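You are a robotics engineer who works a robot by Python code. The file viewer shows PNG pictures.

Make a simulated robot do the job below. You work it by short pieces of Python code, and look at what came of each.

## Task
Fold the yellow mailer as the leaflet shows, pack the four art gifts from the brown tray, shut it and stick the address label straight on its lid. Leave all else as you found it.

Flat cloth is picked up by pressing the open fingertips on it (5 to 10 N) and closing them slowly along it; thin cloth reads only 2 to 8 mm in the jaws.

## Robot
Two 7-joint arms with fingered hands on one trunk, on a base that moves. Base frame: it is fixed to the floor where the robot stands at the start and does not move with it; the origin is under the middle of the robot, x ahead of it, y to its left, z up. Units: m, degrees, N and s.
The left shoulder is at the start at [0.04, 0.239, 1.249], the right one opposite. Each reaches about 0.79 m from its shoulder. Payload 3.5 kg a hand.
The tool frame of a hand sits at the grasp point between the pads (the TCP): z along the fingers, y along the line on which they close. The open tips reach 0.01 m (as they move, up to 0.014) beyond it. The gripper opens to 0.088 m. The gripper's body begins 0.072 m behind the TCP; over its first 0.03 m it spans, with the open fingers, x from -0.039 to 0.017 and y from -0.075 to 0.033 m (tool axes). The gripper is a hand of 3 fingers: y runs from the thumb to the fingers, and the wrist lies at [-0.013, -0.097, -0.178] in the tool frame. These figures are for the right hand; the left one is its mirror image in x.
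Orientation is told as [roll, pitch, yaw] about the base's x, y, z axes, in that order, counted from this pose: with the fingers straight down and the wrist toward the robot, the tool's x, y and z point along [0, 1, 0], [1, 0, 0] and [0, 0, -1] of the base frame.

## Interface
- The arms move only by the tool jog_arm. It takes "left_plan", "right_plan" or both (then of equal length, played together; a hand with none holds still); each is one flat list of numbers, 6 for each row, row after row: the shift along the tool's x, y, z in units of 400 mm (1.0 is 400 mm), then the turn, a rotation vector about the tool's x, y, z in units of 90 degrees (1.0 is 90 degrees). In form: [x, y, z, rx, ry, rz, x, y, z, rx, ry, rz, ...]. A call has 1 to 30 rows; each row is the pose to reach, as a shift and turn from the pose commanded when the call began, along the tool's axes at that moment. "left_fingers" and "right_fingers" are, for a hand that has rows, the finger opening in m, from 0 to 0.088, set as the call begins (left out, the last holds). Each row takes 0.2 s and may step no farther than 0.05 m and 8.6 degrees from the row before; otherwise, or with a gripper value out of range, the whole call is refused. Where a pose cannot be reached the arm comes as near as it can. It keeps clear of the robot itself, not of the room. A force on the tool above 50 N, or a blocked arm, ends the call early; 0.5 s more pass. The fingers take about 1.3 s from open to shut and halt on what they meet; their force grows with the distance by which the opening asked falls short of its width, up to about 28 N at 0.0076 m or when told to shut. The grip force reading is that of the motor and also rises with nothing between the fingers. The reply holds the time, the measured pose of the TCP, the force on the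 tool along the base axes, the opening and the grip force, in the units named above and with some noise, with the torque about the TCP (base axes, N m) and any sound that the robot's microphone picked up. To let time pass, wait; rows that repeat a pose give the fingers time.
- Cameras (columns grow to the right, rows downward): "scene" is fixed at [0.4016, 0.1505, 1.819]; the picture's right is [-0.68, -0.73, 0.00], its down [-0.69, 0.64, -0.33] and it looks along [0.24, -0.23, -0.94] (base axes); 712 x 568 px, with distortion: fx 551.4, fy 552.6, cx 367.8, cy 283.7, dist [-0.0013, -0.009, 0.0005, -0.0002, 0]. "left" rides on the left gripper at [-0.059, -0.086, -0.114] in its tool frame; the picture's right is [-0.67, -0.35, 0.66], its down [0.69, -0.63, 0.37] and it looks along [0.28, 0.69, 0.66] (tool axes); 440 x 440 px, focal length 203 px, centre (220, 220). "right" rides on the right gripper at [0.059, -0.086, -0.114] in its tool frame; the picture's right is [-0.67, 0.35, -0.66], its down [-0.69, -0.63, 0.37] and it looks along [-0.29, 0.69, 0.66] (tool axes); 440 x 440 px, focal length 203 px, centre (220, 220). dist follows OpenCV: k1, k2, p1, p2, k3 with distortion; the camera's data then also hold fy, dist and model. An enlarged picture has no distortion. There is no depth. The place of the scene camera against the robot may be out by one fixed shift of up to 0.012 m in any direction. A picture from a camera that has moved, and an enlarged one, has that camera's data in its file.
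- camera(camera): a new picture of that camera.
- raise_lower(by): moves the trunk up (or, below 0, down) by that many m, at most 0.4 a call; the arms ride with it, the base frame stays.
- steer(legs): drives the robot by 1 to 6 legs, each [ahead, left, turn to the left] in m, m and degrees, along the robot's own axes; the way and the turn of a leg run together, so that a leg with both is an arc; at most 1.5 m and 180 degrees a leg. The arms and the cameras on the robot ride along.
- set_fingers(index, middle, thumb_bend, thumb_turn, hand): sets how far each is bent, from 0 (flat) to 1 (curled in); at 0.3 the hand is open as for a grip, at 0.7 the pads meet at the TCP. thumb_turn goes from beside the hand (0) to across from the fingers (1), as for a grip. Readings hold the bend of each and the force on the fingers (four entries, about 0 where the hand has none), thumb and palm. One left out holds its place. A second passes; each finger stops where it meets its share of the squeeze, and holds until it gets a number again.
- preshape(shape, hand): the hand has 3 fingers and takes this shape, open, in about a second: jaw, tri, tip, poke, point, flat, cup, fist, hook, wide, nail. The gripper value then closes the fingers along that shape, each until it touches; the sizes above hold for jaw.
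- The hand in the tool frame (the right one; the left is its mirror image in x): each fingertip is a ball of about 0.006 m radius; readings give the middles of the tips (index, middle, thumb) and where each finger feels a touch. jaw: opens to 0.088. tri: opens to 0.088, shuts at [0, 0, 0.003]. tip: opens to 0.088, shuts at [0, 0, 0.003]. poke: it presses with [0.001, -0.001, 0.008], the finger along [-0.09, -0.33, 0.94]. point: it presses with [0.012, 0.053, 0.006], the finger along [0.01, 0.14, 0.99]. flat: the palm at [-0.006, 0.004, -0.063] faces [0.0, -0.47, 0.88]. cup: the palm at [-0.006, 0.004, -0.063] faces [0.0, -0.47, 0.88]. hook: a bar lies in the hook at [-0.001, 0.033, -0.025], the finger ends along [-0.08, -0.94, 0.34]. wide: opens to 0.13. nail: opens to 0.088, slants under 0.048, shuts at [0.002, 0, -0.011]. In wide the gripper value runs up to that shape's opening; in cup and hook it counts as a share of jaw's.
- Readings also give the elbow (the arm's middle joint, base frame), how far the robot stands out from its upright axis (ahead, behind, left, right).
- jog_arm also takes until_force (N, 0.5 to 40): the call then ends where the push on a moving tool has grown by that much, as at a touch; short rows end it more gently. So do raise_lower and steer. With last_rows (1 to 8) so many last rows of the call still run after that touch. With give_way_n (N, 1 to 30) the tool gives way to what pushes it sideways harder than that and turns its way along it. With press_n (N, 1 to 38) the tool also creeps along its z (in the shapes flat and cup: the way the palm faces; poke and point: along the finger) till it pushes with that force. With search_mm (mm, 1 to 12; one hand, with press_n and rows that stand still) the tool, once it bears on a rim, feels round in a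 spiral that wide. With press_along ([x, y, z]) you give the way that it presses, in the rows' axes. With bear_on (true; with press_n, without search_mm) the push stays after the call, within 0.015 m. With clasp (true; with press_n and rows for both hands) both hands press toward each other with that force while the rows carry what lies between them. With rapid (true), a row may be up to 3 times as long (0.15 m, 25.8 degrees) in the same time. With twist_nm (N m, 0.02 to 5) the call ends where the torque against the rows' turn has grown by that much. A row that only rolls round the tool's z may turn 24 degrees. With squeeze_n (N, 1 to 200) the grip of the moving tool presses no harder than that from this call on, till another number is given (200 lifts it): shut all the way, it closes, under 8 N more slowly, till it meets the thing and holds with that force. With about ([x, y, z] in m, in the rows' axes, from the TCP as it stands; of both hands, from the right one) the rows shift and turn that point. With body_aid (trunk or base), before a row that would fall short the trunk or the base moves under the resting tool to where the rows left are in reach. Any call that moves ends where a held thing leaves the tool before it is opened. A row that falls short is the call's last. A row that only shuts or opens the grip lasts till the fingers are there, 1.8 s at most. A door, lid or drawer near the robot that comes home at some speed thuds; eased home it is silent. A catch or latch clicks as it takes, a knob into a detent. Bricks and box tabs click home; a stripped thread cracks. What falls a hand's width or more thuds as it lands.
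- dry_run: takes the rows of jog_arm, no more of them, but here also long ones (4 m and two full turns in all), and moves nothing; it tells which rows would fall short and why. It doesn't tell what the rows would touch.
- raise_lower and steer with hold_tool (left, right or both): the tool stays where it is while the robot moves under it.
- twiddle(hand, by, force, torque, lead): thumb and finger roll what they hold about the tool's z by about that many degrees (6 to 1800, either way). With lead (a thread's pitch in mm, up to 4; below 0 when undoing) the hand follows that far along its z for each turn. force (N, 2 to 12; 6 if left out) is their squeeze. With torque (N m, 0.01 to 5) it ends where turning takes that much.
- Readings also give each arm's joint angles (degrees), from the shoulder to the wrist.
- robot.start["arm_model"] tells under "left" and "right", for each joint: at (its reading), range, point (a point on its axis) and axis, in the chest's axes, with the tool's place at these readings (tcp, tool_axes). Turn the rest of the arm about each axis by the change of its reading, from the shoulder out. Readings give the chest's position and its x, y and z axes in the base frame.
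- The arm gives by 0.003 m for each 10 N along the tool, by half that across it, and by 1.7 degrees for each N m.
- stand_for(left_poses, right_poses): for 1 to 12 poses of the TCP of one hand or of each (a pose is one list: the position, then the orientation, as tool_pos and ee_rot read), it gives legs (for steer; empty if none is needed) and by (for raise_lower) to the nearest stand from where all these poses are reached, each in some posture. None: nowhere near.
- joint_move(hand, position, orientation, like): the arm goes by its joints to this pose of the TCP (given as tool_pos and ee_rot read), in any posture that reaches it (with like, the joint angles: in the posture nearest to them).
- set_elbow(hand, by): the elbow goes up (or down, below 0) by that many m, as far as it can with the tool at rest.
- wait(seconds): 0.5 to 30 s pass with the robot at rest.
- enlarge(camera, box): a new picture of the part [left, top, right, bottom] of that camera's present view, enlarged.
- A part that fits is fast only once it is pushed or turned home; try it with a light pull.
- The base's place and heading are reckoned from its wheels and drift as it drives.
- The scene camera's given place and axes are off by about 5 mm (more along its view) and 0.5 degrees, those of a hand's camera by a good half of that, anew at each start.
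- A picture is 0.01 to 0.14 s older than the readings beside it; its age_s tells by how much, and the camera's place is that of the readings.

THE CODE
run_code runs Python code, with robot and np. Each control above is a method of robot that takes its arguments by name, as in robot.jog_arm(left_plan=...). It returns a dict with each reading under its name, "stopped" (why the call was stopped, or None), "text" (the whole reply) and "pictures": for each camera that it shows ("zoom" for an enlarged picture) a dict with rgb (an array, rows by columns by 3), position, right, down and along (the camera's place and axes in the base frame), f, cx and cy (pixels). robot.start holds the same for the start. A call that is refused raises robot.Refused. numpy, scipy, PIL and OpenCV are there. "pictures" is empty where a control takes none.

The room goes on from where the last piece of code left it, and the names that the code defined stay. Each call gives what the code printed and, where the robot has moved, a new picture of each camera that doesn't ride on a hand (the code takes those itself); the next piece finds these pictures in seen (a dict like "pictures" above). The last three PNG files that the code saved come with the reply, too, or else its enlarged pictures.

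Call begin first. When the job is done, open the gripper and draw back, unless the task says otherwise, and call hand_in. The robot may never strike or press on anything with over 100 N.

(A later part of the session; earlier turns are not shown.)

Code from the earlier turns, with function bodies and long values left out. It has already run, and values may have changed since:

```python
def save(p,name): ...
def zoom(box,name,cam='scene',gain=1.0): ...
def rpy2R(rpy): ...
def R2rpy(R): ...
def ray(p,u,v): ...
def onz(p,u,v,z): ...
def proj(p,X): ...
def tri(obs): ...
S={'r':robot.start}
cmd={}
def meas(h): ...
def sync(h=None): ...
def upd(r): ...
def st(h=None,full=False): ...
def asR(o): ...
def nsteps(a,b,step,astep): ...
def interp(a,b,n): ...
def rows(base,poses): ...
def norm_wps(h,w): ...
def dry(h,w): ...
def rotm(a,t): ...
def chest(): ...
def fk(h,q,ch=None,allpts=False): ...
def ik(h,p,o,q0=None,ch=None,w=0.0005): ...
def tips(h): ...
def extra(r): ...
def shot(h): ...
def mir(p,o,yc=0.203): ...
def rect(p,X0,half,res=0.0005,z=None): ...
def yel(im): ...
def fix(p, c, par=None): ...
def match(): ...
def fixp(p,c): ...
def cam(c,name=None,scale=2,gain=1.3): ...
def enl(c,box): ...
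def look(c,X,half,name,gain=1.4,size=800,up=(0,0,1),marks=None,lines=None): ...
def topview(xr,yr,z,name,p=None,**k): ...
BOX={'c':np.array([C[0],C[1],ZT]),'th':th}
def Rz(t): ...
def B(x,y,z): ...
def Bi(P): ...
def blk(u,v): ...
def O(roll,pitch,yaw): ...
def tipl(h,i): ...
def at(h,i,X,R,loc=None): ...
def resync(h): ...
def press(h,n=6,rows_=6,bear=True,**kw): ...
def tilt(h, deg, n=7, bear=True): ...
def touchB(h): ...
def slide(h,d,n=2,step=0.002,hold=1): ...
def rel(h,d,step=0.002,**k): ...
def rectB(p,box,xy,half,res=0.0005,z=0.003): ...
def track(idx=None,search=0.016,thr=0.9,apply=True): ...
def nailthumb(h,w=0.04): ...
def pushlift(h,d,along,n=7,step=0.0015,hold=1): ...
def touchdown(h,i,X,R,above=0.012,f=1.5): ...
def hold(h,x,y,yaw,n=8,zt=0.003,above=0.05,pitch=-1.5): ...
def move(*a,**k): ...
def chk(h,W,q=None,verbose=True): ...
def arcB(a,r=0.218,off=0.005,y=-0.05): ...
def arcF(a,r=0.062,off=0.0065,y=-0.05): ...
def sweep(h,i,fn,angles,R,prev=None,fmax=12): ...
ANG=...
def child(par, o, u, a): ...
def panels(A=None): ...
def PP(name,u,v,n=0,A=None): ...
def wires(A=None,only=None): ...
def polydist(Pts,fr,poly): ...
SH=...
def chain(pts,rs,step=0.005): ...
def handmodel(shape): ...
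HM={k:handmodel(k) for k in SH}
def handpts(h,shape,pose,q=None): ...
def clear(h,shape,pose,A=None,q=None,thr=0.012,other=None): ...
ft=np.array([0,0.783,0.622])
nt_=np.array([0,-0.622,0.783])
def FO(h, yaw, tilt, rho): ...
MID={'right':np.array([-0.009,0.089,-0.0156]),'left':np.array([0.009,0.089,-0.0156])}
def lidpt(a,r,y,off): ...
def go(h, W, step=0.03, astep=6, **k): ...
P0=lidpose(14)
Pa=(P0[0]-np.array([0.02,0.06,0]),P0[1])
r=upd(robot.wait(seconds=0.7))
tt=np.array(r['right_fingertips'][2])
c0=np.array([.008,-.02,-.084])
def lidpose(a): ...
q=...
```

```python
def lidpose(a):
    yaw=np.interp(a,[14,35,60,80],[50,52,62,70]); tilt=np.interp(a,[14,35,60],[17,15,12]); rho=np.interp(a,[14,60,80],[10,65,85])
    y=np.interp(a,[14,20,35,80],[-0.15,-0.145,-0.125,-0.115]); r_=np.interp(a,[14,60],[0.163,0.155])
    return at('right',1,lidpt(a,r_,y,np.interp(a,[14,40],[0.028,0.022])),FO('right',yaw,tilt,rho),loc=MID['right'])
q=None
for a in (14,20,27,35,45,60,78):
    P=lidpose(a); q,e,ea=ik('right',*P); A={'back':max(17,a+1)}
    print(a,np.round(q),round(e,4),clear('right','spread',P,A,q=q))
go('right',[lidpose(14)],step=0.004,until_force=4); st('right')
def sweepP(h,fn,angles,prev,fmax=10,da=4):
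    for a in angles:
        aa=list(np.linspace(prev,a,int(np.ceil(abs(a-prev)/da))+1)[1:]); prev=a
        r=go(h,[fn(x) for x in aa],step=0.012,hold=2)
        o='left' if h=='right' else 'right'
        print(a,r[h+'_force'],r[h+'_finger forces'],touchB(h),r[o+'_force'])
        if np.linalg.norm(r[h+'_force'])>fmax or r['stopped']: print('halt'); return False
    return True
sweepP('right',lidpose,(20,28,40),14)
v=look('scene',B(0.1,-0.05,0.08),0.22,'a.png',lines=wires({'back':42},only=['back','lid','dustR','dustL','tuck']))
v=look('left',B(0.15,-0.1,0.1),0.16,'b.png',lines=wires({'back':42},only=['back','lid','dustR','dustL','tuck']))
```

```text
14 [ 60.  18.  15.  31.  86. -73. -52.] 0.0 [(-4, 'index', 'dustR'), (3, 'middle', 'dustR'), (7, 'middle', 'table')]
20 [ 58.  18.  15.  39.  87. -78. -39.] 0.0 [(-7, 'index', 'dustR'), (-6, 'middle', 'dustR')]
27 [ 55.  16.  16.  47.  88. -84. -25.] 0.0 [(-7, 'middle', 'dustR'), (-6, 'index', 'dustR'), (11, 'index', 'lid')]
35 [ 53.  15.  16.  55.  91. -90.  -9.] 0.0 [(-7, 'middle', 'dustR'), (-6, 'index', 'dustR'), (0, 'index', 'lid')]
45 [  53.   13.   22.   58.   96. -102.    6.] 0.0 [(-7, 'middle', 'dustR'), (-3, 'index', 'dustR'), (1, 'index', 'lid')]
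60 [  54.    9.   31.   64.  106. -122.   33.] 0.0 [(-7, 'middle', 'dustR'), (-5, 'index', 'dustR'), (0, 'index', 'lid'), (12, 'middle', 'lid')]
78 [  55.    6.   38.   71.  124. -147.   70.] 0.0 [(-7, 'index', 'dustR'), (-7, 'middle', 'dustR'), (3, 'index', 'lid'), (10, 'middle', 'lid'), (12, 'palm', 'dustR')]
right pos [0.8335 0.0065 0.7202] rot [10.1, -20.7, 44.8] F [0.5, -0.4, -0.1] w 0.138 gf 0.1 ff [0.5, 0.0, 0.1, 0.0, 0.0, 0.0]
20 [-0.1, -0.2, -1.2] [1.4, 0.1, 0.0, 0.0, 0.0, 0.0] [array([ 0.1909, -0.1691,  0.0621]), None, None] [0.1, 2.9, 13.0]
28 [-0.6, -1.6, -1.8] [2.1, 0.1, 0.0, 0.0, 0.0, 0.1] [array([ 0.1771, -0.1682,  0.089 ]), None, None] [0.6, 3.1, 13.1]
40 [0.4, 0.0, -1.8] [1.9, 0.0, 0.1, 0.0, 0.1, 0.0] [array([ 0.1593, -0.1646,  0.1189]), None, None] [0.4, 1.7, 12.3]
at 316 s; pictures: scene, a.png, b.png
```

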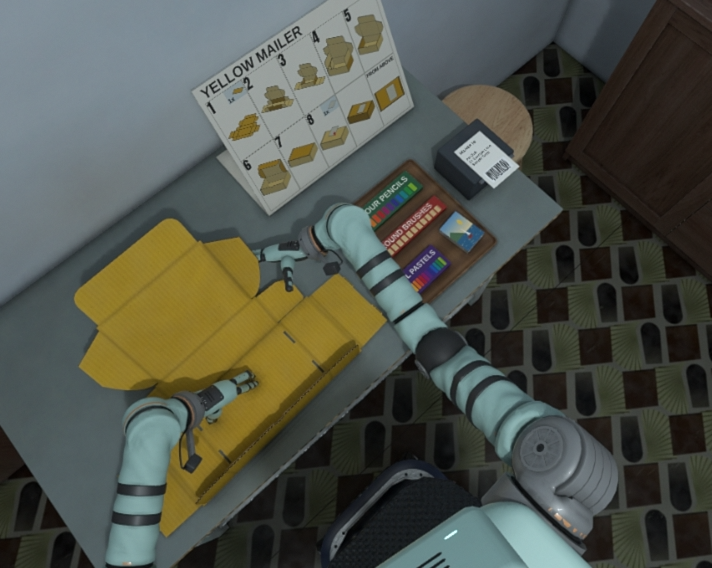

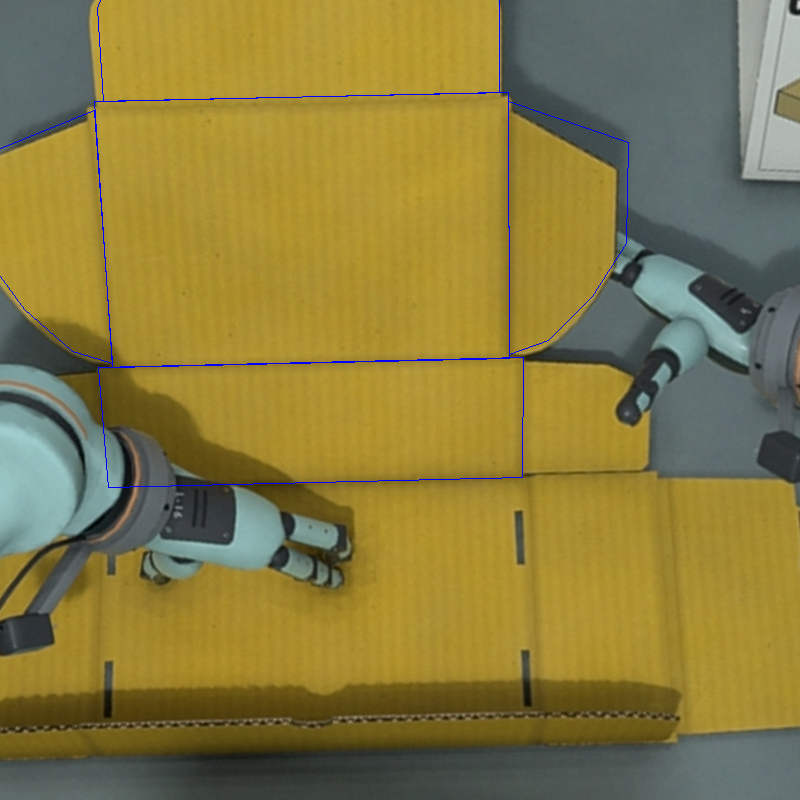

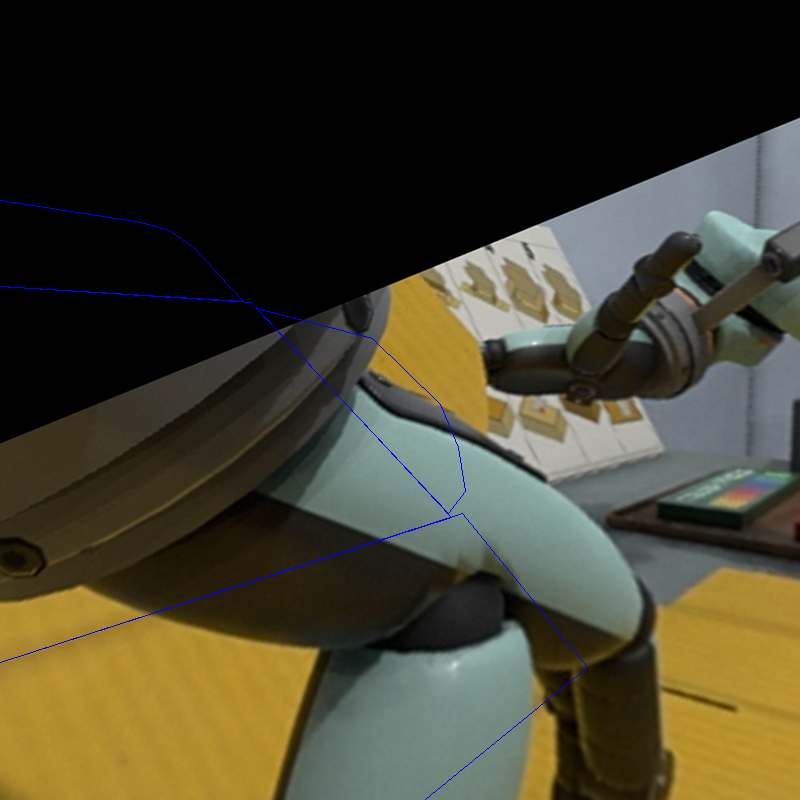

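```python
sweepP('right',lidpose,(55,68,78),40)
st(full=True)
v=look('scene',B(0.05,-0.0,0.1),0.25,'a.png',lines=wires({'back':82,'lid':0},only=['back','lid','dustR','dustL','tuck','base']))
```

```text
55 [0.0, -0.5, -1.9] [2.1, 0.1, 0.0, 0.0, 0.0, 0.0] [array([ 0.1449, -0.16  ,  0.1482]), None, None] [-0.9, 3.3, 13.0]
68 [1.6, -1.4, -1.8] [2.2, 0.0, 0.0, 0.0, 0.1, 0.0] [array([ 0.1441, -0.1178,  0.1581]), None, None] [0.0, 2.0, 13.7]
78 [1.9, -1.5, -2.2] [1.8, 0.1, 0.1, 0.0, 0.0, 0.1] [array([ 0.1236, -0.1165,  0.1697]), None, None] [-1.1, 2.5, 13.6]
left pos [0.6741 0.2389 0.7624] rot [0.1, -1.9, -89.6] F [-1.1, 2.5, 13.6] w 0.0788 gf 0.0 ff [0.0, 5.5, 0.0, 0.0, 8.4, 0.0]
    joints [58.2, 33.3, -44.4, 83.3, 103.6, -79.0, -23.6] elbow [0.4741, 0.5386, 0.9278] tips [[-0.0053, 0.0488, 0.0012], [0.0098, 0.0495, 0.0042], [-0.0015, -0.0479, 0.001]]
right pos [0.7021 0.0547 0.9127] rot [77.1, 5.7, 32.1] F [1.9, -1.5, -2.2] w 0.1397 gf 1.1 ff [1.8, 0.1, 0.1, 0.0, 0.0, 0.1]
    joints [47.2, 21.7, 11.2, 73.1, 129.2, -114.3, 55.0] elbow [0.4399, -0.123, 0.8751] tips [[0.008, 0.0816, -0.0219], [-0.0094, 0.0893, -0.0156], [0.0901, -0.0384, -0.0755]]
at 323 s; pictures: scene, a.png
```

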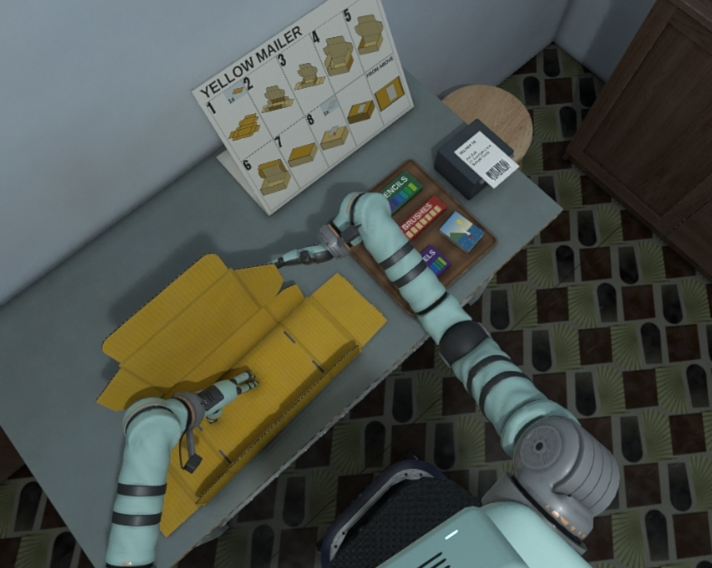

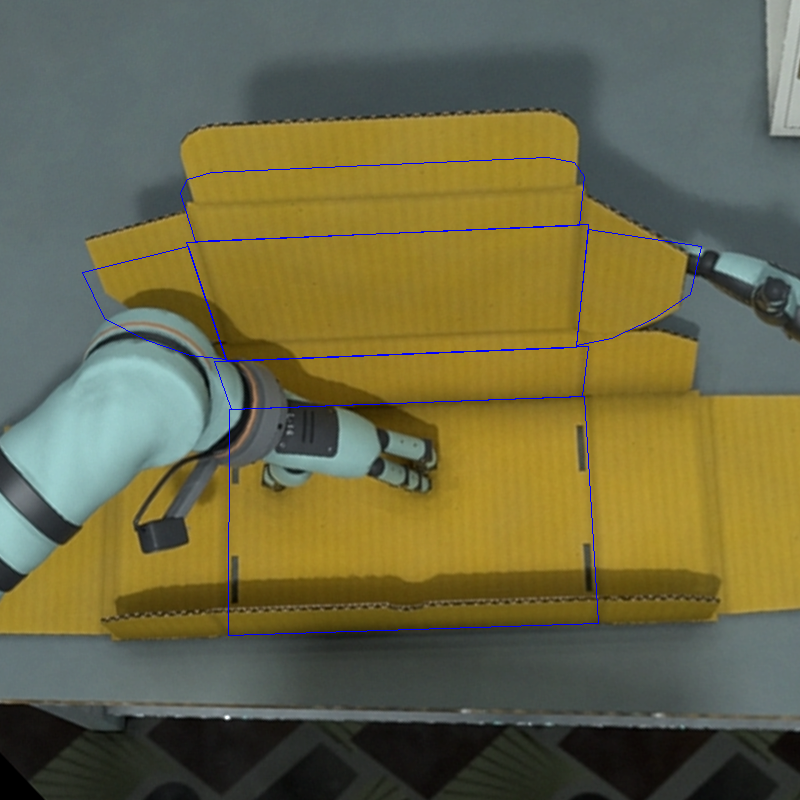

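```python
sweepP('right',lidpose,(55,45,36),78)
ANG.update(lid=0,dustR=10)
def HR(h,roll,pitch,yaw): return Rz(BOX['th'])@rotm([0,1,0],np.radians(roll))@rpy2R([0,pitch,yaw])
for (x,y,roll,pitch,yaw) in((-0.02,0.15,0,-2,-90),(-0.03,0.15,-10,-2,-90),(-0.02,0.15,-20,-2,-90),(-0.02,0.13,-20,-2,-90),(-0.02,0.115,-25,-2,-90),(-0.01,0.11,-30,-2,-85)):
    P=(B(x,y,0.012),HR('left',roll,pitch,yaw)); q,e,ea=ik('left',*P)
    print(x,y,roll,np.round(q),round(e,4),[c for c in clear('left','jaw',P,{'back':127},q=q) if c[2] not in('base','table','sideL','spL','inL')])
def lidpose2(a):
    yaw=np.interp(a,[36,60,90,128],[55,66,84,96]); tilt=np.interp(a,[36,60,128],[15,12,10]); rho=np.interp(a,[36,60,90,128],[36,70,90,85])
    y=np.interp(a,[36,60,100,128],[-0.125,-0.105,-0.08,-0.075]); r_=np.interp(a,[36,60,100],[0.158,0.145,0.135])
    return at('right',1,lidpt(a,r_,y,np.interp(a,[36,60,100],[0.023,0.018,0.010])),FO('right',yaw,tilt,rho),loc=MID['right'])
q=None
for a in (36,48,60,75,90,105,118,128):
    P=lidpose2(a); q,e,ea=ik('right',*P,q0=q); A={'back':max(42,a),'dustR':20}
    print(a,np.round(q),round(e,4),clear('right','spread',P,A,q=q))
v=look('scene',B(0.05,-0.0,0.1),0.25,'a.png',lines=wires({'back':42,'lid':0},only=['back','lid','dustR','dustL','tuck','base']))
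```

```text
55 [0.3, -0.6, 0.0] [0.5, 0.0, 0.0, 0.0, 0.1, 0.1] [array([ 0.1382, -0.1717,  0.152 ]), None, None] [-0.2, 1.6, 13.0]
45 [0.0, -0.4, 0.3] [0.7, 0.0, 0.0, 0.1, 0.0, 0.0] [array([ 0.1485, -0.173 ,  0.1313]), None, None] [-0.3, 2.6, 13.8]
36 [0.1, -0.2, -0.4] [0.2, 0.0, 0.1, 0.1, 0.0, 0.0] None [0.4, 2.7, 13.6]
-0.02 0.15 0 [ 44.  48. -36.  98. 110. -81. -27.] 0.0 [(-6, 'palm', 'dustL'), (0, 'wrist', 'dustL')]
-0.03 0.15 -10 [ 38.  50. -33. 108.  98. -74. -29.] 0.0 [(1, 'wrist', 'dustL')]
-0.02 0.15 -20 [ 33.  48. -30. 112.  87. -69. -33.] 0.0 [(7, 'wrist', 'dustL'), (11, 'palm', 'efL')]
-0.02 0.13 -20 [ 36.  47. -33. 112.  84. -68. -30.] 0.0 [(-6, 'wrist', 'dustL'), (10, 'palm', 'front'), (11, 'palm', 'efL'), (11, 'thumb', 'efL')]
-0.02 0.115 -25 [ 34.  45. -34. 114.  76. -67. -30.] 0.0 [(0, 'wrist', 'dustL'), (3, 'palm', 'front'), (3, 'thumb', 'efL'), (4, 'palm', 'efL'), (10, 'index', 'front'), (10, 'thumb', 'front')]
-0.01 0.11 -30 [ 33.  45. -36. 115.  65. -58. -26.] 0.0 [(2, 'thumb', 'efL'), (4, 'palm', 'front'), (5, 'palm', 'efL'), (7, 'thumb', 'front'), (9, 'wrist', 'dustL')]
36 [ 56.  15.  19.  51.  92. -94. -10.] 0.0 [(-3, 'index', 'dustR'), (1, 'palm', 'dustR')]
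48 [  55.   13.   24.   55.  100. -109.   12.] 0.0 [(-7, 'index', 'dustR'), (-6, 'index', 'lid'), (-2, 'middle', 'dustR'), (3, 'palm', 'dustR'), (12, 'middle', 'lid')]
60 [  54.   11.   27.   60.  111. -122.   36.] 0.0 [(-7, 'index', 'lid'), (-5, 'index', 'dustR'), (-4, 'middle', 'dustR'), (-4, 'palm', 'dustR'), (5, 'middle', 'lid')]
75 [  56.    9.   32.   62.  126. -144.   60.] 0.0 [(-8, 'palm', 'dustR'), (-6, 'index', 'dustR'), (-6, 'index', 'lid'), (2, 'middle', 'dustR'), (2, 'middle', 'lid')]
90 [  53.   15.   20.   63.  144. -145.   73.] 0.0 [(2, 'index', 'dustR'), (2, 'index', 'lid'), (2, 'middle', 'dustR'), (2, 'middle', 'lid'), (8, 'palm', 'dustR')]
105 [  48.   16.   14.   69.  152. -147.   74.] 0.0 [(3, 'middle', 'lid'), (4, 'middle', 'dustR'), (7, 'index', 'lid'), (9, 'index', 'dustR')]
118 [  45.   18.   10.   72.  158. -149.   73.] 0.0 [(3, 'middle', 'lid'), (7, 'middle', 'dustR'), (11, 'index', 'lid')]
128 [  43.   19.    7.   73.  162. -150.   71.] 0.0 [(3, 'middle', 'lid'), (10, 'middle', 'dustR')]
at 334 s; pictures: scene, a.png
```

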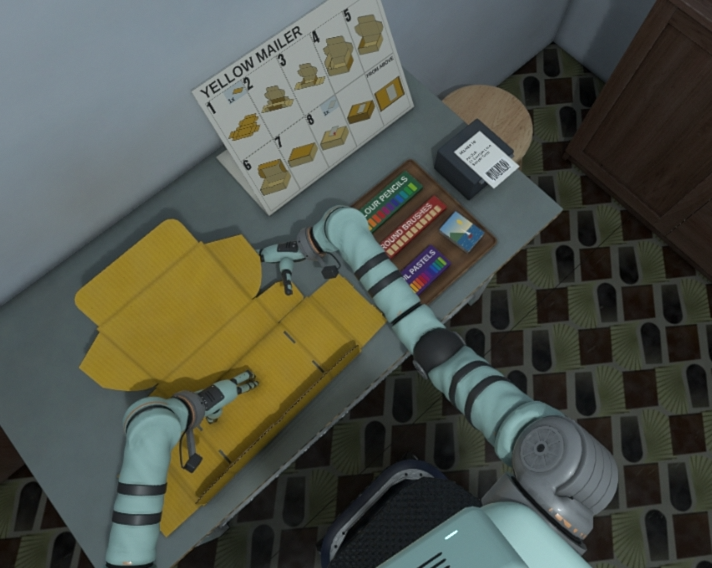

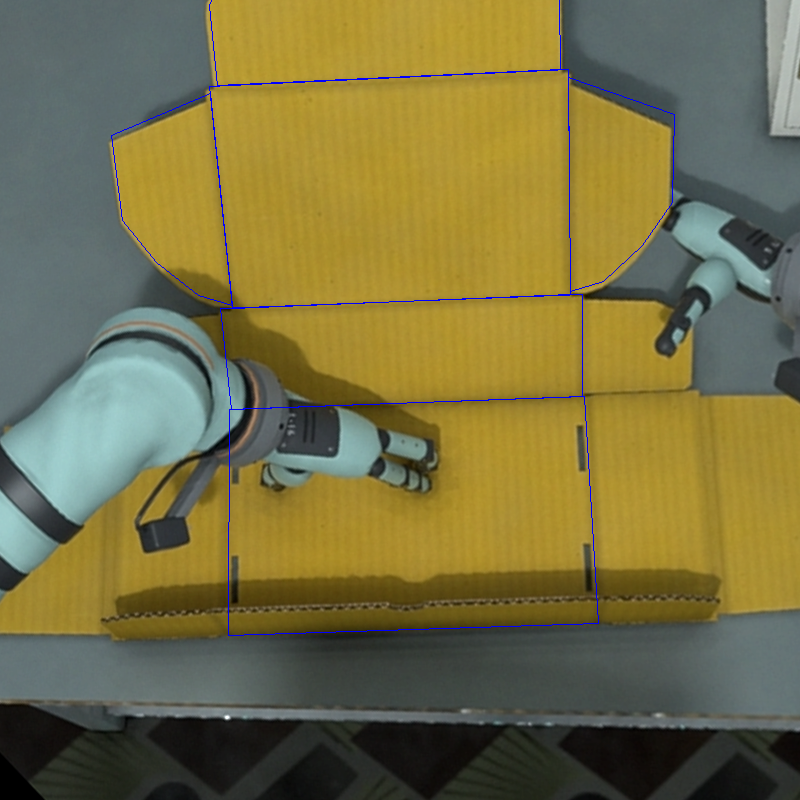

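```python
ANG.update(back=42,dustR=15)
def hold2(h,x,y,roll,yaw,n=13,above=0.03,zt=0.003,fi=None):
    T=np.array(S['r'][h+'_fingertips'])
    best=None
    for pitch in np.arange(-8,8,0.1):
        R=HR(h,roll,pitch,yaw); z=(T@R.T)[:,2]; d=abs(min(z[:2])-z[2]+0.0003)
        if best is None or d<best[0]: best=(d,pitch,R,z.min())
    _,pitch,R,zm=best
    z0=zt+0.0058-zm
    go(h,[(B(x,y,z0+above),R)]); sync(h)
    go(h,[(B(x,y,z0+0.007),R)])
    move(**{h:(B(x,y,z0-0.008),R)},step=0.002,until_force=2.5,quiet=True)
    al=cmd[h][1].T@np.array([0,0,-1.])
    press(h,n,press_along=[float(a) for a in al]); print('pitch',round(pitch,1),[Bi(t) for t in tips(h)])
def unhold(h,up=0.03):
    p,R=cmd[h]; move(**{h:(p+[0,0,0.008],None)},step=0.004,quiet=True); sync(h)
    if up>0.008: go(h,[(cmd[h][0]+[0,0,up-0.008],None)])
    sync(h)
unhold('left',0.03)
hold2('left',-0.018,0.15,-16,-90,n=14)
track(idx=[0,1,2,3,4,5,6,7,9,10,11,12,21,22])
```

```text
!! off left 0.0047 0.3
[]
left pos [0.6287 0.3479 0.7598] rot [16.1, -1.0, -88.6] F [-0.4, 1.5, 13.6] w 0.0875 gf 0.0 ff [5.2, 3.6, 0.0, 0.0, 4.9, 0.0]
pitch -0.7 [array([-0.0239,  0.1014,  0.009 ]), array([-0.0092,  0.1001,  0.0107]), array([-0.0174,  0.2009,  0.0091])]
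track n 10 inl 9 shift [-0.0022  0.0022] deg -0.3507936236886755
[0.6493 0.2003 0.749 ] 1.1222805702407634
at 342 s; pictures: scene, 376_zoom.png
```

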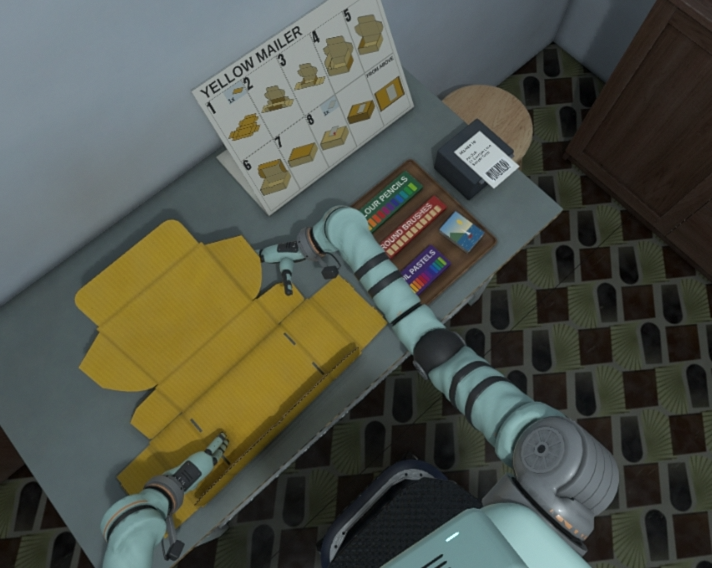

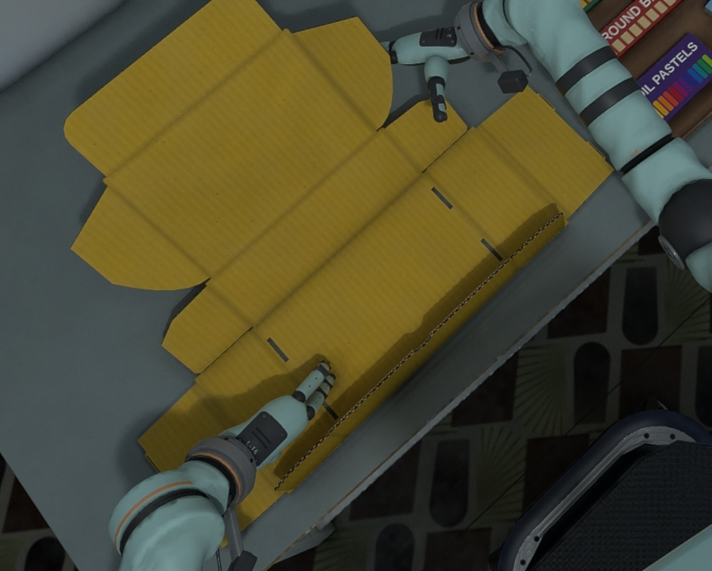

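```python
def lidpose2(a):
    yaw=np.interp(a,[36,60,90,128],[55,66,82,90]); tilt=np.interp(a,[36,60,128],[15,13,14]); rho=np.interp(a,[36,60,90,128],[36,66,82,78])
    y=np.interp(a,[36,60,100,128],[-0.125,-0.105,-0.08,-0.075]); r_=np.interp(a,[36,60,100],[0.158,0.14,0.125])
    return at('right',1,lidpt(a,r_,y,np.interp(a,[36,60,100],[0.023,0.018,0.009])),FO('right',yaw,tilt,rho),loc=MID['right'])
sweepP('right',lidpose2,(55,75,95,110),36)
st(full=True)
v=look('scene',B(0.05,-0.0,0.1),0.25,'a.png',lines=wires({'back':110,'lid':0},only=['back','lid','dustR','dustL','tuck','base']))
v=look('left',B(0.03,0.0,0.08),0.14,'b.png',lines=wires({'back':110,'lid':0},only=['back','lid','dustR','dustL','tuck','base']))
```

```text
55 [1.6, -0.6, -1.1] [1.4, 0.1, 0.1, 0.0, 0.0, 0.0] [array([ 0.1352, -0.1573,  0.1428]), None, None] [-0.3, 3.7, 16.4]
75 [1.9, -2.9, -0.1] [2.1, 0.1, 0.0, 0.1, 0.0, 0.2] [array([ 0.1122, -0.1105,  0.1518]), None, None] [0.8, 3.5, 14.2]
95 [1.7, -0.3, 0.2] [1.2, 0.0, 0.1, 0.0, 0.0, 0.1] [array([ 0.065 , -0.1131,  0.1553]), None, None] [-0.9, 1.6, 13.1]
110 [2.0, -1.0, -0.1] [0.2, 1.3, 0.0, 0.0, 0.0, 0.0] [None, array([ 0.041 , -0.0778,  0.1211]), None] [-0.1, 0.9, 14.0]
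left pos [0.6295 0.3478 0.7599] rot [16.1, -0.2, -88.7] F [-0.1, 0.9, 14.0] w 0.0772 gf 0.0 ff [1.9, 3.8, 0.0, 0.1, 8.0, 0.0]
    joints [37.7, 51.7, -35.1, 110.1, 90.5, -68.9, -29.8] elbow [0.3826, 0.6424, 0.9229] tips [[-0.0046, 0.051, 0.0015], [0.011, 0.0492, 0.0031], [-0.0006, -0.049, 0.0005]]
right pos [0.6225 0.0678 0.8828] rot [73.3, 4.6, 49.2] F [2.0, -1.0, -0.1] w 0.1391 gf 0.7 ff [0.2, 1.3, 0.0, 0.0, 0.0, 0.0]
    joints [41.8, 23.1, 3.1, 79.3, 143.5, -127.0, 55.6] elbow [0.4121, -0.1319, 0.8673] tips [[0.0099, 0.0817, -0.0204], [-0.0093, 0.0909, -0.0173], [0.0903, -0.0394, -0.075]]
at 351 s; pictures: scene, a.png, b.png
```

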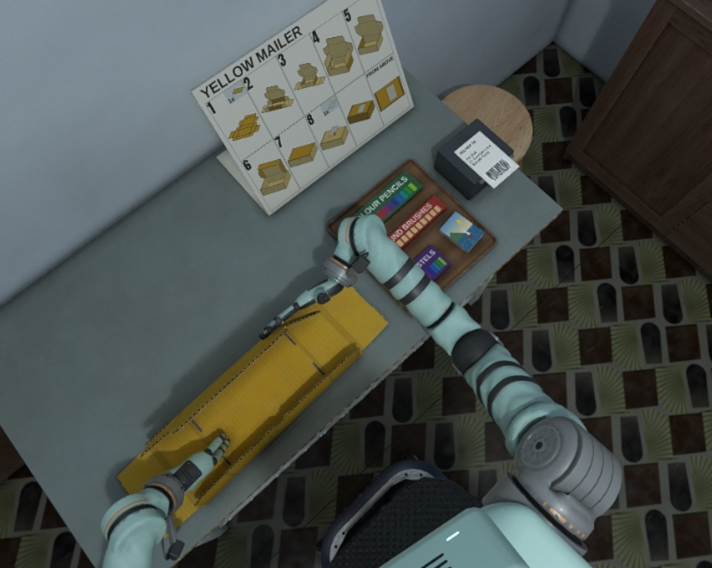

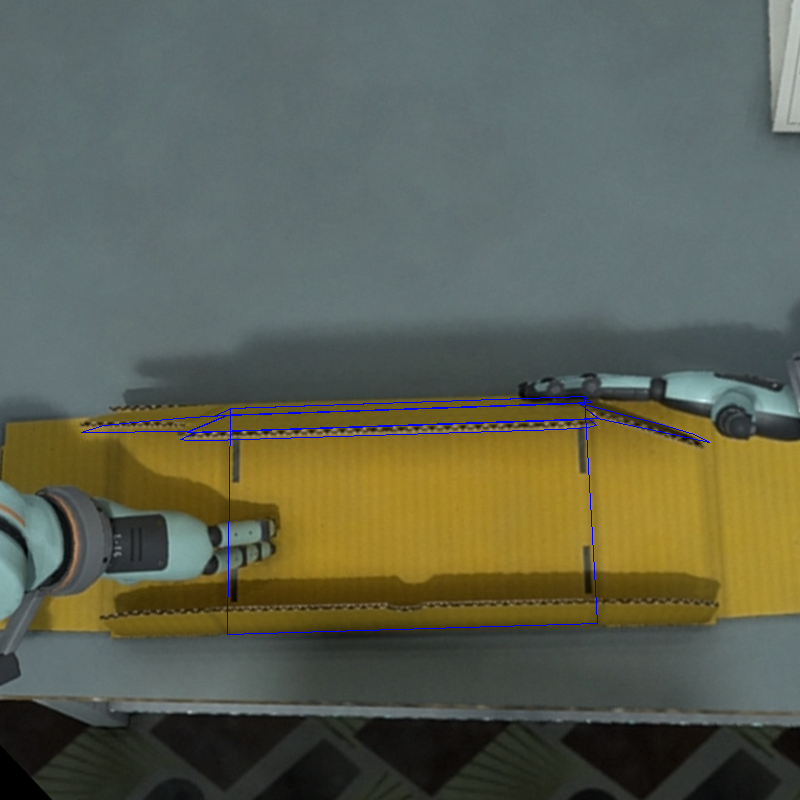

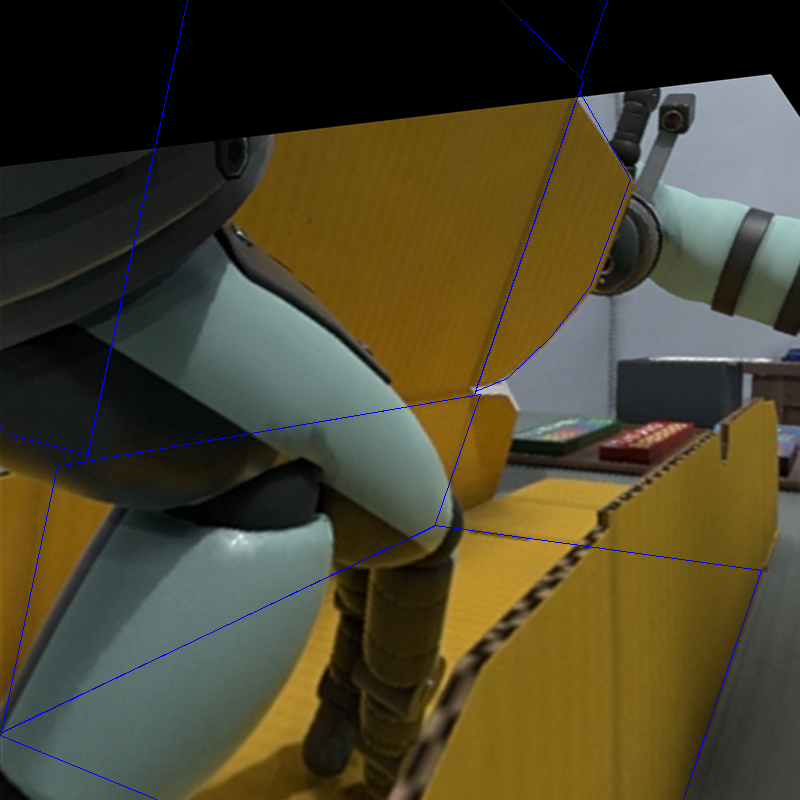

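```python
sweepP('right',lidpose2,(118,124),110)
upd(robot.wait(seconds=1.5)); st()
sweepP('right',lidpose2,(105,96,90,84,76),124)
v=look('scene',B(0.05,-0.0,0.1),0.25,'a.png',lines=wires({'back':90,'lid':0},only=['back','lid','dustR','dustL','tuck','base']))
v=look('left',B(0.03,0.0,0.08),0.14,'b.png',lines=wires({'back':90,'lid':0},only=['back','lid','dustR','dustL','tuck','base']))
```

```text
118 [2.5, -0.9, 0.3] [0.1, 1.4, 0.0, 0.0, 0.0, 0.0] [None, array([ 0.0256, -0.0767,  0.1161]), None] [-0.7, 3.4, 14.6]
124 [1.2, -0.7, 0.4] [0.1, 1.4, 0.0, 0.0, 0.1, 0.0] [None, array([ 0.0135, -0.0763,  0.1082]), None] [0.6, 1.5, 13.4]
left pos [0.6291 0.348  0.7602] rot [16.1, -0.5, -88.8] F [-0.9, 1.6, 13.9] w 0.0779 gf 0.0 ff [1.4, 4.2, 0.0, 0.0, 7.7, 0.0]
right pos [0.5962 0.0651 0.8693] rot [72.0, 3.9, 52.4] F [1.9, -0.4, -0.1] w 0.139 gf 0.7 ff [0.0, 1.3, 0.0, 0.0, 0.0, 0.0]
105 [0.7, -0.4, 0.9] [0.1, 0.2, 0.1, 0.0, 0.1, 0.0] None [-0.6, 0.2, 13.1]
96 [-0.1, -0.5, -0.8] [0.2, 0.0, 0.0, 0.0, 0.1, 0.0] None [0.0, 1.2, 13.5]
90 [0.0, 0.6, -0.4] [0.2, 0.1, 0.0, 0.1, 0.0, 0.0] None [1.2, 3.1, 13.1]
84 [0.0, -0.2, 0.1] [0.1, 0.0, 0.0, 0.1, 0.0, 0.0] None [-0.2, 1.7, 14.5]
76 [0.1, 0.4, 0.2] [0.0, 0.1, 0.0, 0.0, 0.0, 0.0] None [0.4, 2.0, 13.1]
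at 365 s; pictures: scene, a.png, b.png
```

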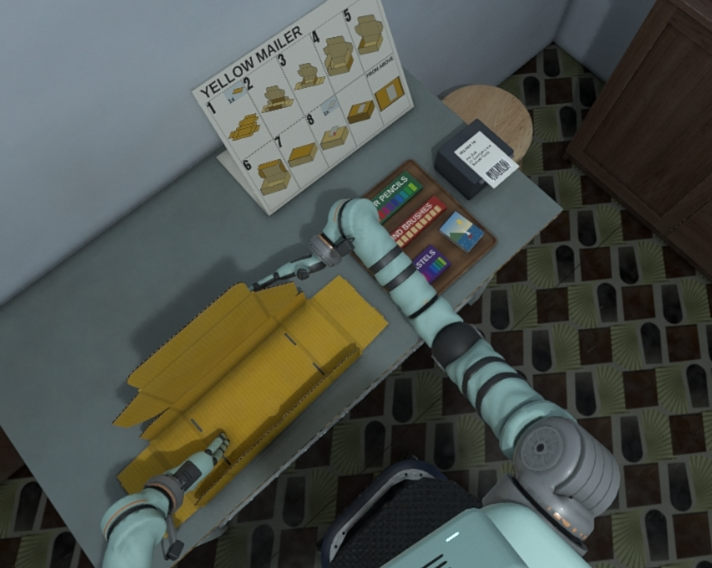

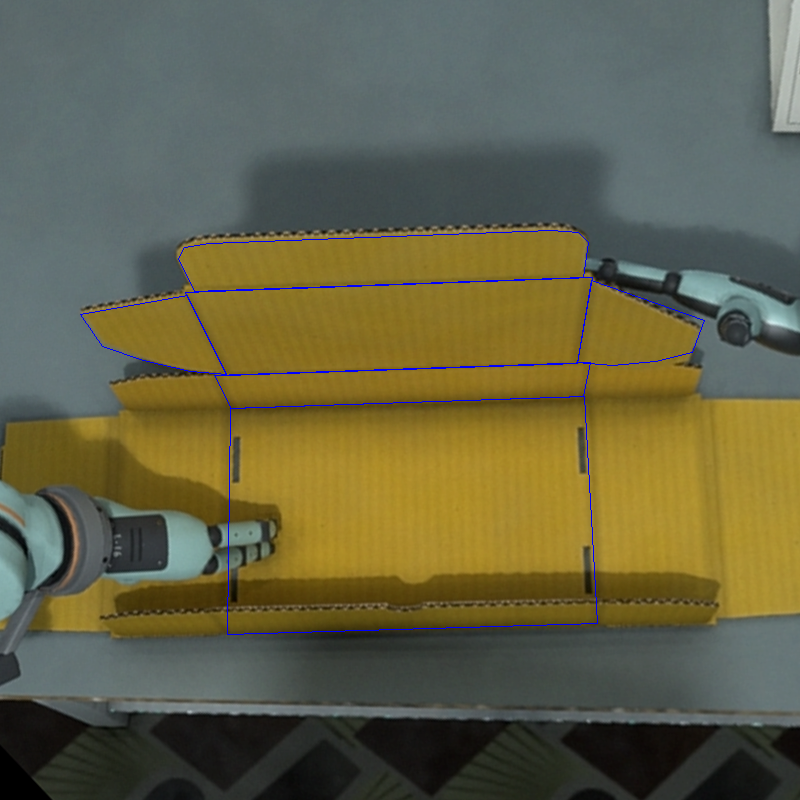

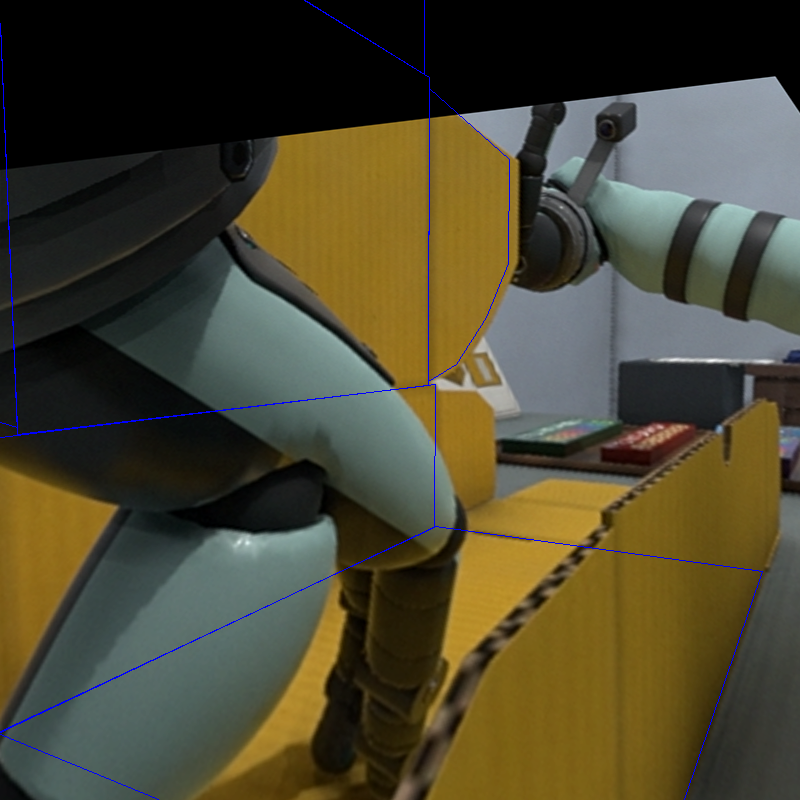

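```python
ANG.update(back=90,lid=0,dustR=20,front=92)
def earpose(h,e,a,r=0.055,off=0.0075,z=0.028):
    s=1 if h=='left' else -1; t=np.radians(a)
    X=np.array([e*0.078,s*0.121])+r*np.array([-e*np.sin(t),s*np.cos(t)])+off*np.array([e*np.cos(t),s*np.sin(t)])
    yaw=np.interp(a,[0,50,125],[88,85,80]) if e>0 else np.interp(a,[0,60,125],[60,65,80])
    return at(h,1,B(X[0],X[1],z),FO(h,-s*yaw,28,75),loc=MID[h])
for e,k in((1,'ebR'),(-1,'efR')):
    q=None
    for a in(-15,0,30,60,90,110,128):
        P=earpose('right',e,a); q,er,ea=ik('right',*P,q0=q); A={k:max(a,0)}
        if e<0: A['ebR']=93
        print(k,a,np.round(q),round(er,4),clear('right','flat',P,A,q=q,other=handpts('left','jaw',meas('left'))))
```

```text
ebR -15 [  60.   29.    1.   34.  132. -139.   29.] 0.0 [(9, 'index', 'ebR')]
ebR 0 [  55.   30.    0.   43.  136. -139.   34.] 0.0 [(-5, 'index', 'ebR'), (0, 'middle', 'ebR')]
ebR 30 [  45.   31.    0.   60.  139. -136.   40.] 0.0 [(-5, 'index', 'ebR'), (1, 'middle', 'ebR')]
ebR 60 [  38.   30.    1.   73.  136. -131.   45.] 0.0 [(-3, 'index', 'ebR'), (0, 'middle', 'ebR')]
ebR 90 [  34.   27.    1.   81.  132. -127.   47.] 0.0 [(-1, 'index', 'ebR'), (1, 'middle', 'ebR')]
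ebR 110 [  34.   24.    1.   84.  128. -124.   48.] 0.0 [(1, 'index', 'ebR'), (1, 'middle', 'ebR')]
ebR 128 [  34.   22.    1.   84.  124. -122.   49.] 0.0 [(0, 'middle', 'ebR'), (3, 'index', 'ebR')]
efR -15 [  -1.   21.   14.  122.  119. -112.   54.] 0.0 []
efR 0 [   1.   22.   14.  120.  119. -112.   54.] 0.0 [(1, 'middle', 'efR'), (7, 'index', 'efR')]
efR 30 [   7.   23.   13.  113.  120. -113.   54.] 0.0 [(1, 'middle', 'efR'), (5, 'index', 'efR')]
efR 60 [  13.   23.   10.  109.  120. -114.   54.] 0.0 [(1, 'middle', 'efR'), (2, 'index', 'efR')]
efR 90 [  19.   24.    5.  103.  123. -117.   53.] 0.0 [(-2, 'index', 'efR'), (1, 'middle', 'efR')]
efR 110 [  22.   24.    2.  100.  124. -119.   52.] 0.0 [(-4, 'index', 'efR'), (0, 'middle', 'efR'), (12, 'thumb', 'efR')]
efR 128 [  24.   24.    0.   99.  126. -120.   52.] 0.0 [(-5, 'index', 'efR'), (0, 'middle', 'efR'), (6, 'thumb', 'efR')]
at 365 s; pictures: none, as the robot has not moved
```

```python
def earpose(h,e,a,r=0.055,off=0.0075,z=0.026):
    s=1 if h=='left' else -1; t=np.radians(a)
    X=np.array([e*0.078,s*0.121])+r*np.array([-e*np.sin(t),s*np.cos(t)])+off*np.array([e*np.cos(t),s*np.sin(t)])
    yaw=np.interp(a,[0,50,125],[86,85,80]) if e>0 else np.interp(a,[0,60,125],[60,65,80])
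    rho=np.interp(a,[0,90,125],[92,80,75]) if e>0 else np.interp(a,[0,60,125],[70,80,95])
    return at(h,1,B(X[0],X[1],z),FO(h,-s*yaw,28,rho),loc=MID[h])
def pathclear(h,shape,W,A=None,thr=0.006,oshape=None):
    cur=cmd[h]; worst={}; o='left' if h=='right' else 'right'
    oth=handpts(o,oshape,meas(o),q=S['r'][o+'_joint angles']) if oshape else None
    for i,w in enumerate(norm_wps(h,W)):
        for P in interp(cur,w,nsteps(cur,w,0.01,6)):
            for d,k,n in clear(h,shape,P,A,thr=thr,other=oth): worst[(i,k,n)]=min(worst.get((i,k,n),99),d)
        cur=w
    return worst
p,R=cmd['right']; P=earpose('right',1,-18)
W=[(p+[0,-0.11,0],R),(P[0]+[0,-0.03,0.05],P[1])]
print(pathclear('right','spread',W)); go('right',W)
upd(robot.preshape(shape='flat',hand='right')); sync('right')
go('right',[P],step=0.015)
sweepP('right',lambda a:earpose('right',1,a),(10,45,90,125),-18,da=8)
upd(robot.wait(seconds=1))
v=look('scene',B(0.0,-0.12,0.05),0.12,'a.png',lines=wires({'ebR':125},only=['back','ebR','efR','base']))
sweepP('right',lambda a:earpose('right',1,a),(100,70),125,da=8)
v=look('scene',B(0.0,-0.12,0.05),0.12,'b.png',lines=wires({'ebR':90},only=['back','ebR','efR','base']))
```

```text
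{}
10 [1.4, 0.2, 0.3] [0.5, 0.0, 0.0, 0.0, 0.0, 0.1] [array([ 0.0702, -0.1749,  0.0477]), None, None] [-0.8, 1.1, 13.5]
45 [1.6, -1.3, 0.6] [1.8, 0.0, 0.0, 0.1, 0.1, 0.0] [array([ 0.0371, -0.1627,  0.046 ]), None, None] [-0.4, 1.4, 13.7]
90 [-0.2, -1.6, 0.0] [0.7, 0.0, 0.0, 0.0, 0.2, 0.1] [array([ 0.0178, -0.1236,  0.0485]), None, None] [-0.7, 0.1, 14.1]
125 [-0.1, 0.1, -0.4] [0.0, 0.9, 0.0, 0.0, 0.1, 0.1] [None, array([ 0.0323, -0.0888,  0.0272]), None] [-0.4, 2.1, 14.2]
100 [-0.4, -0.3, -0.6] [0.1, 0.4, 0.0, 0.0, 0.0, 0.1] None [-0.1, 1.6, 13.9]
70 [0.4, -0.2, -0.5] [0.0, 0.1, 0.0, 0.0, 0.1, 0.0] None [0.0, 2.8, 14.6]
at 384 s; pictures: scene, a.png, b.png
```

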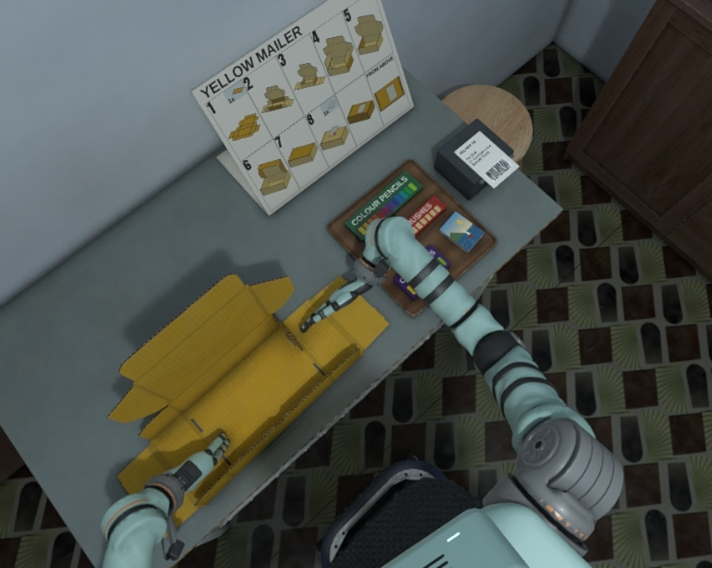

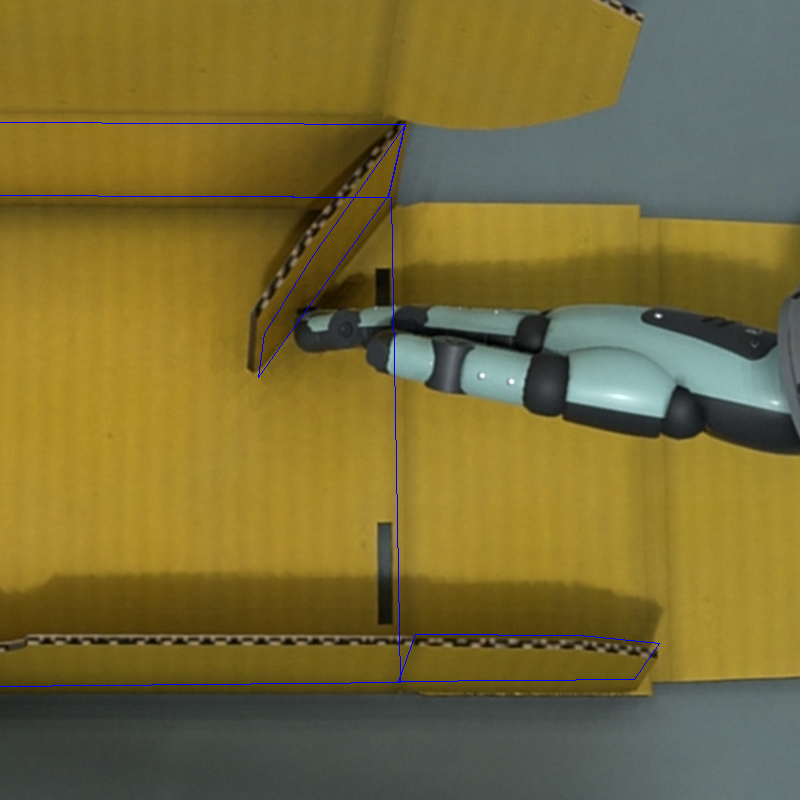

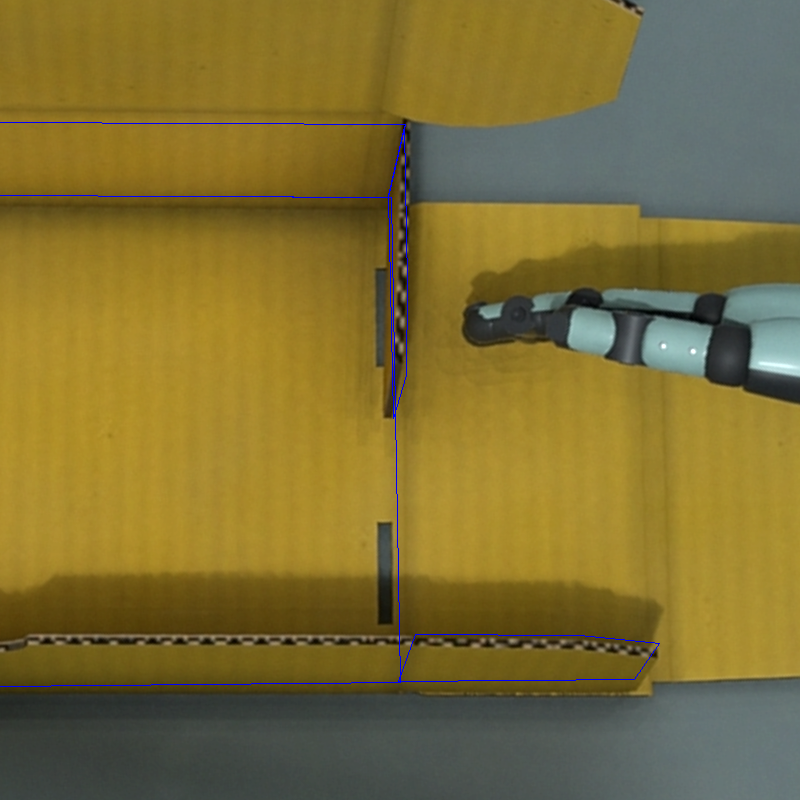

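```python
ANG.update(ebR=92,front=91)
p,R=cmd['right']; P=earpose('right',-1,-18)
W=[(p+[0,-0.075,0.01],R),(P[0]+[0,-0.045,0.01],P[1]),P]
print(pathclear('right','flat',W)); go('right',W); sync('right')
sweepP('right',lambda a:earpose('right',-1,a),(10,45,90,126),-18,da=8)
upd(robot.wait(seconds=1))
sweepP('right',lambda a:earpose('right',-1,a),(100,70),126,da=8)
v=look('scene',B(0.0,-0.12,0.05),0.12,'b.png',lines=wires({'efR':90},only=['front','ebR','efR','base']))
```

```text
{}
10 [-1.9, 0.5, -0.4] [0.0, 0.9, 0.1, 0.1, 0.0, 0.0] [None, array([-0.0707, -0.1709,  0.0259]), None] [-0.2, 1.9, 13.2]
45 [-0.1, -1.3, -0.3] [0.1, 1.0, 0.0, 0.0, 0.0, 0.1] [None, array([-0.0369, -0.1607,  0.0249]), None] [-0.4, 1.7, 13.3]
90 [0.4, -2.0, -0.4] [0.9, 0.0, 0.0, 0.1, 0.0, 0.1] [array([-0.0199, -0.122 ,  0.0464]), None, None] [0.5, 1.6, 13.6]
126 [0.9, -0.8, 0.1] [0.8, 0.1, 0.0, 0.1, 0.0, 0.1] [array([-0.0308, -0.09  ,  0.0476]), None, None] [0.2, 1.0, 13.9]
100 [0.0, -0.1, 0.0] [0.3, 0.0, 0.0, 0.0, 0.0, 0.1] None [-0.3, 1.2, 13.9]
70 [0.4, -0.2, 0.8] [0.1, 0.1, 0.1, 0.1, 0.0, 0.0] None [0.0, 0.9, 14.0]
at 401 s; pictures: scene, b.png
```

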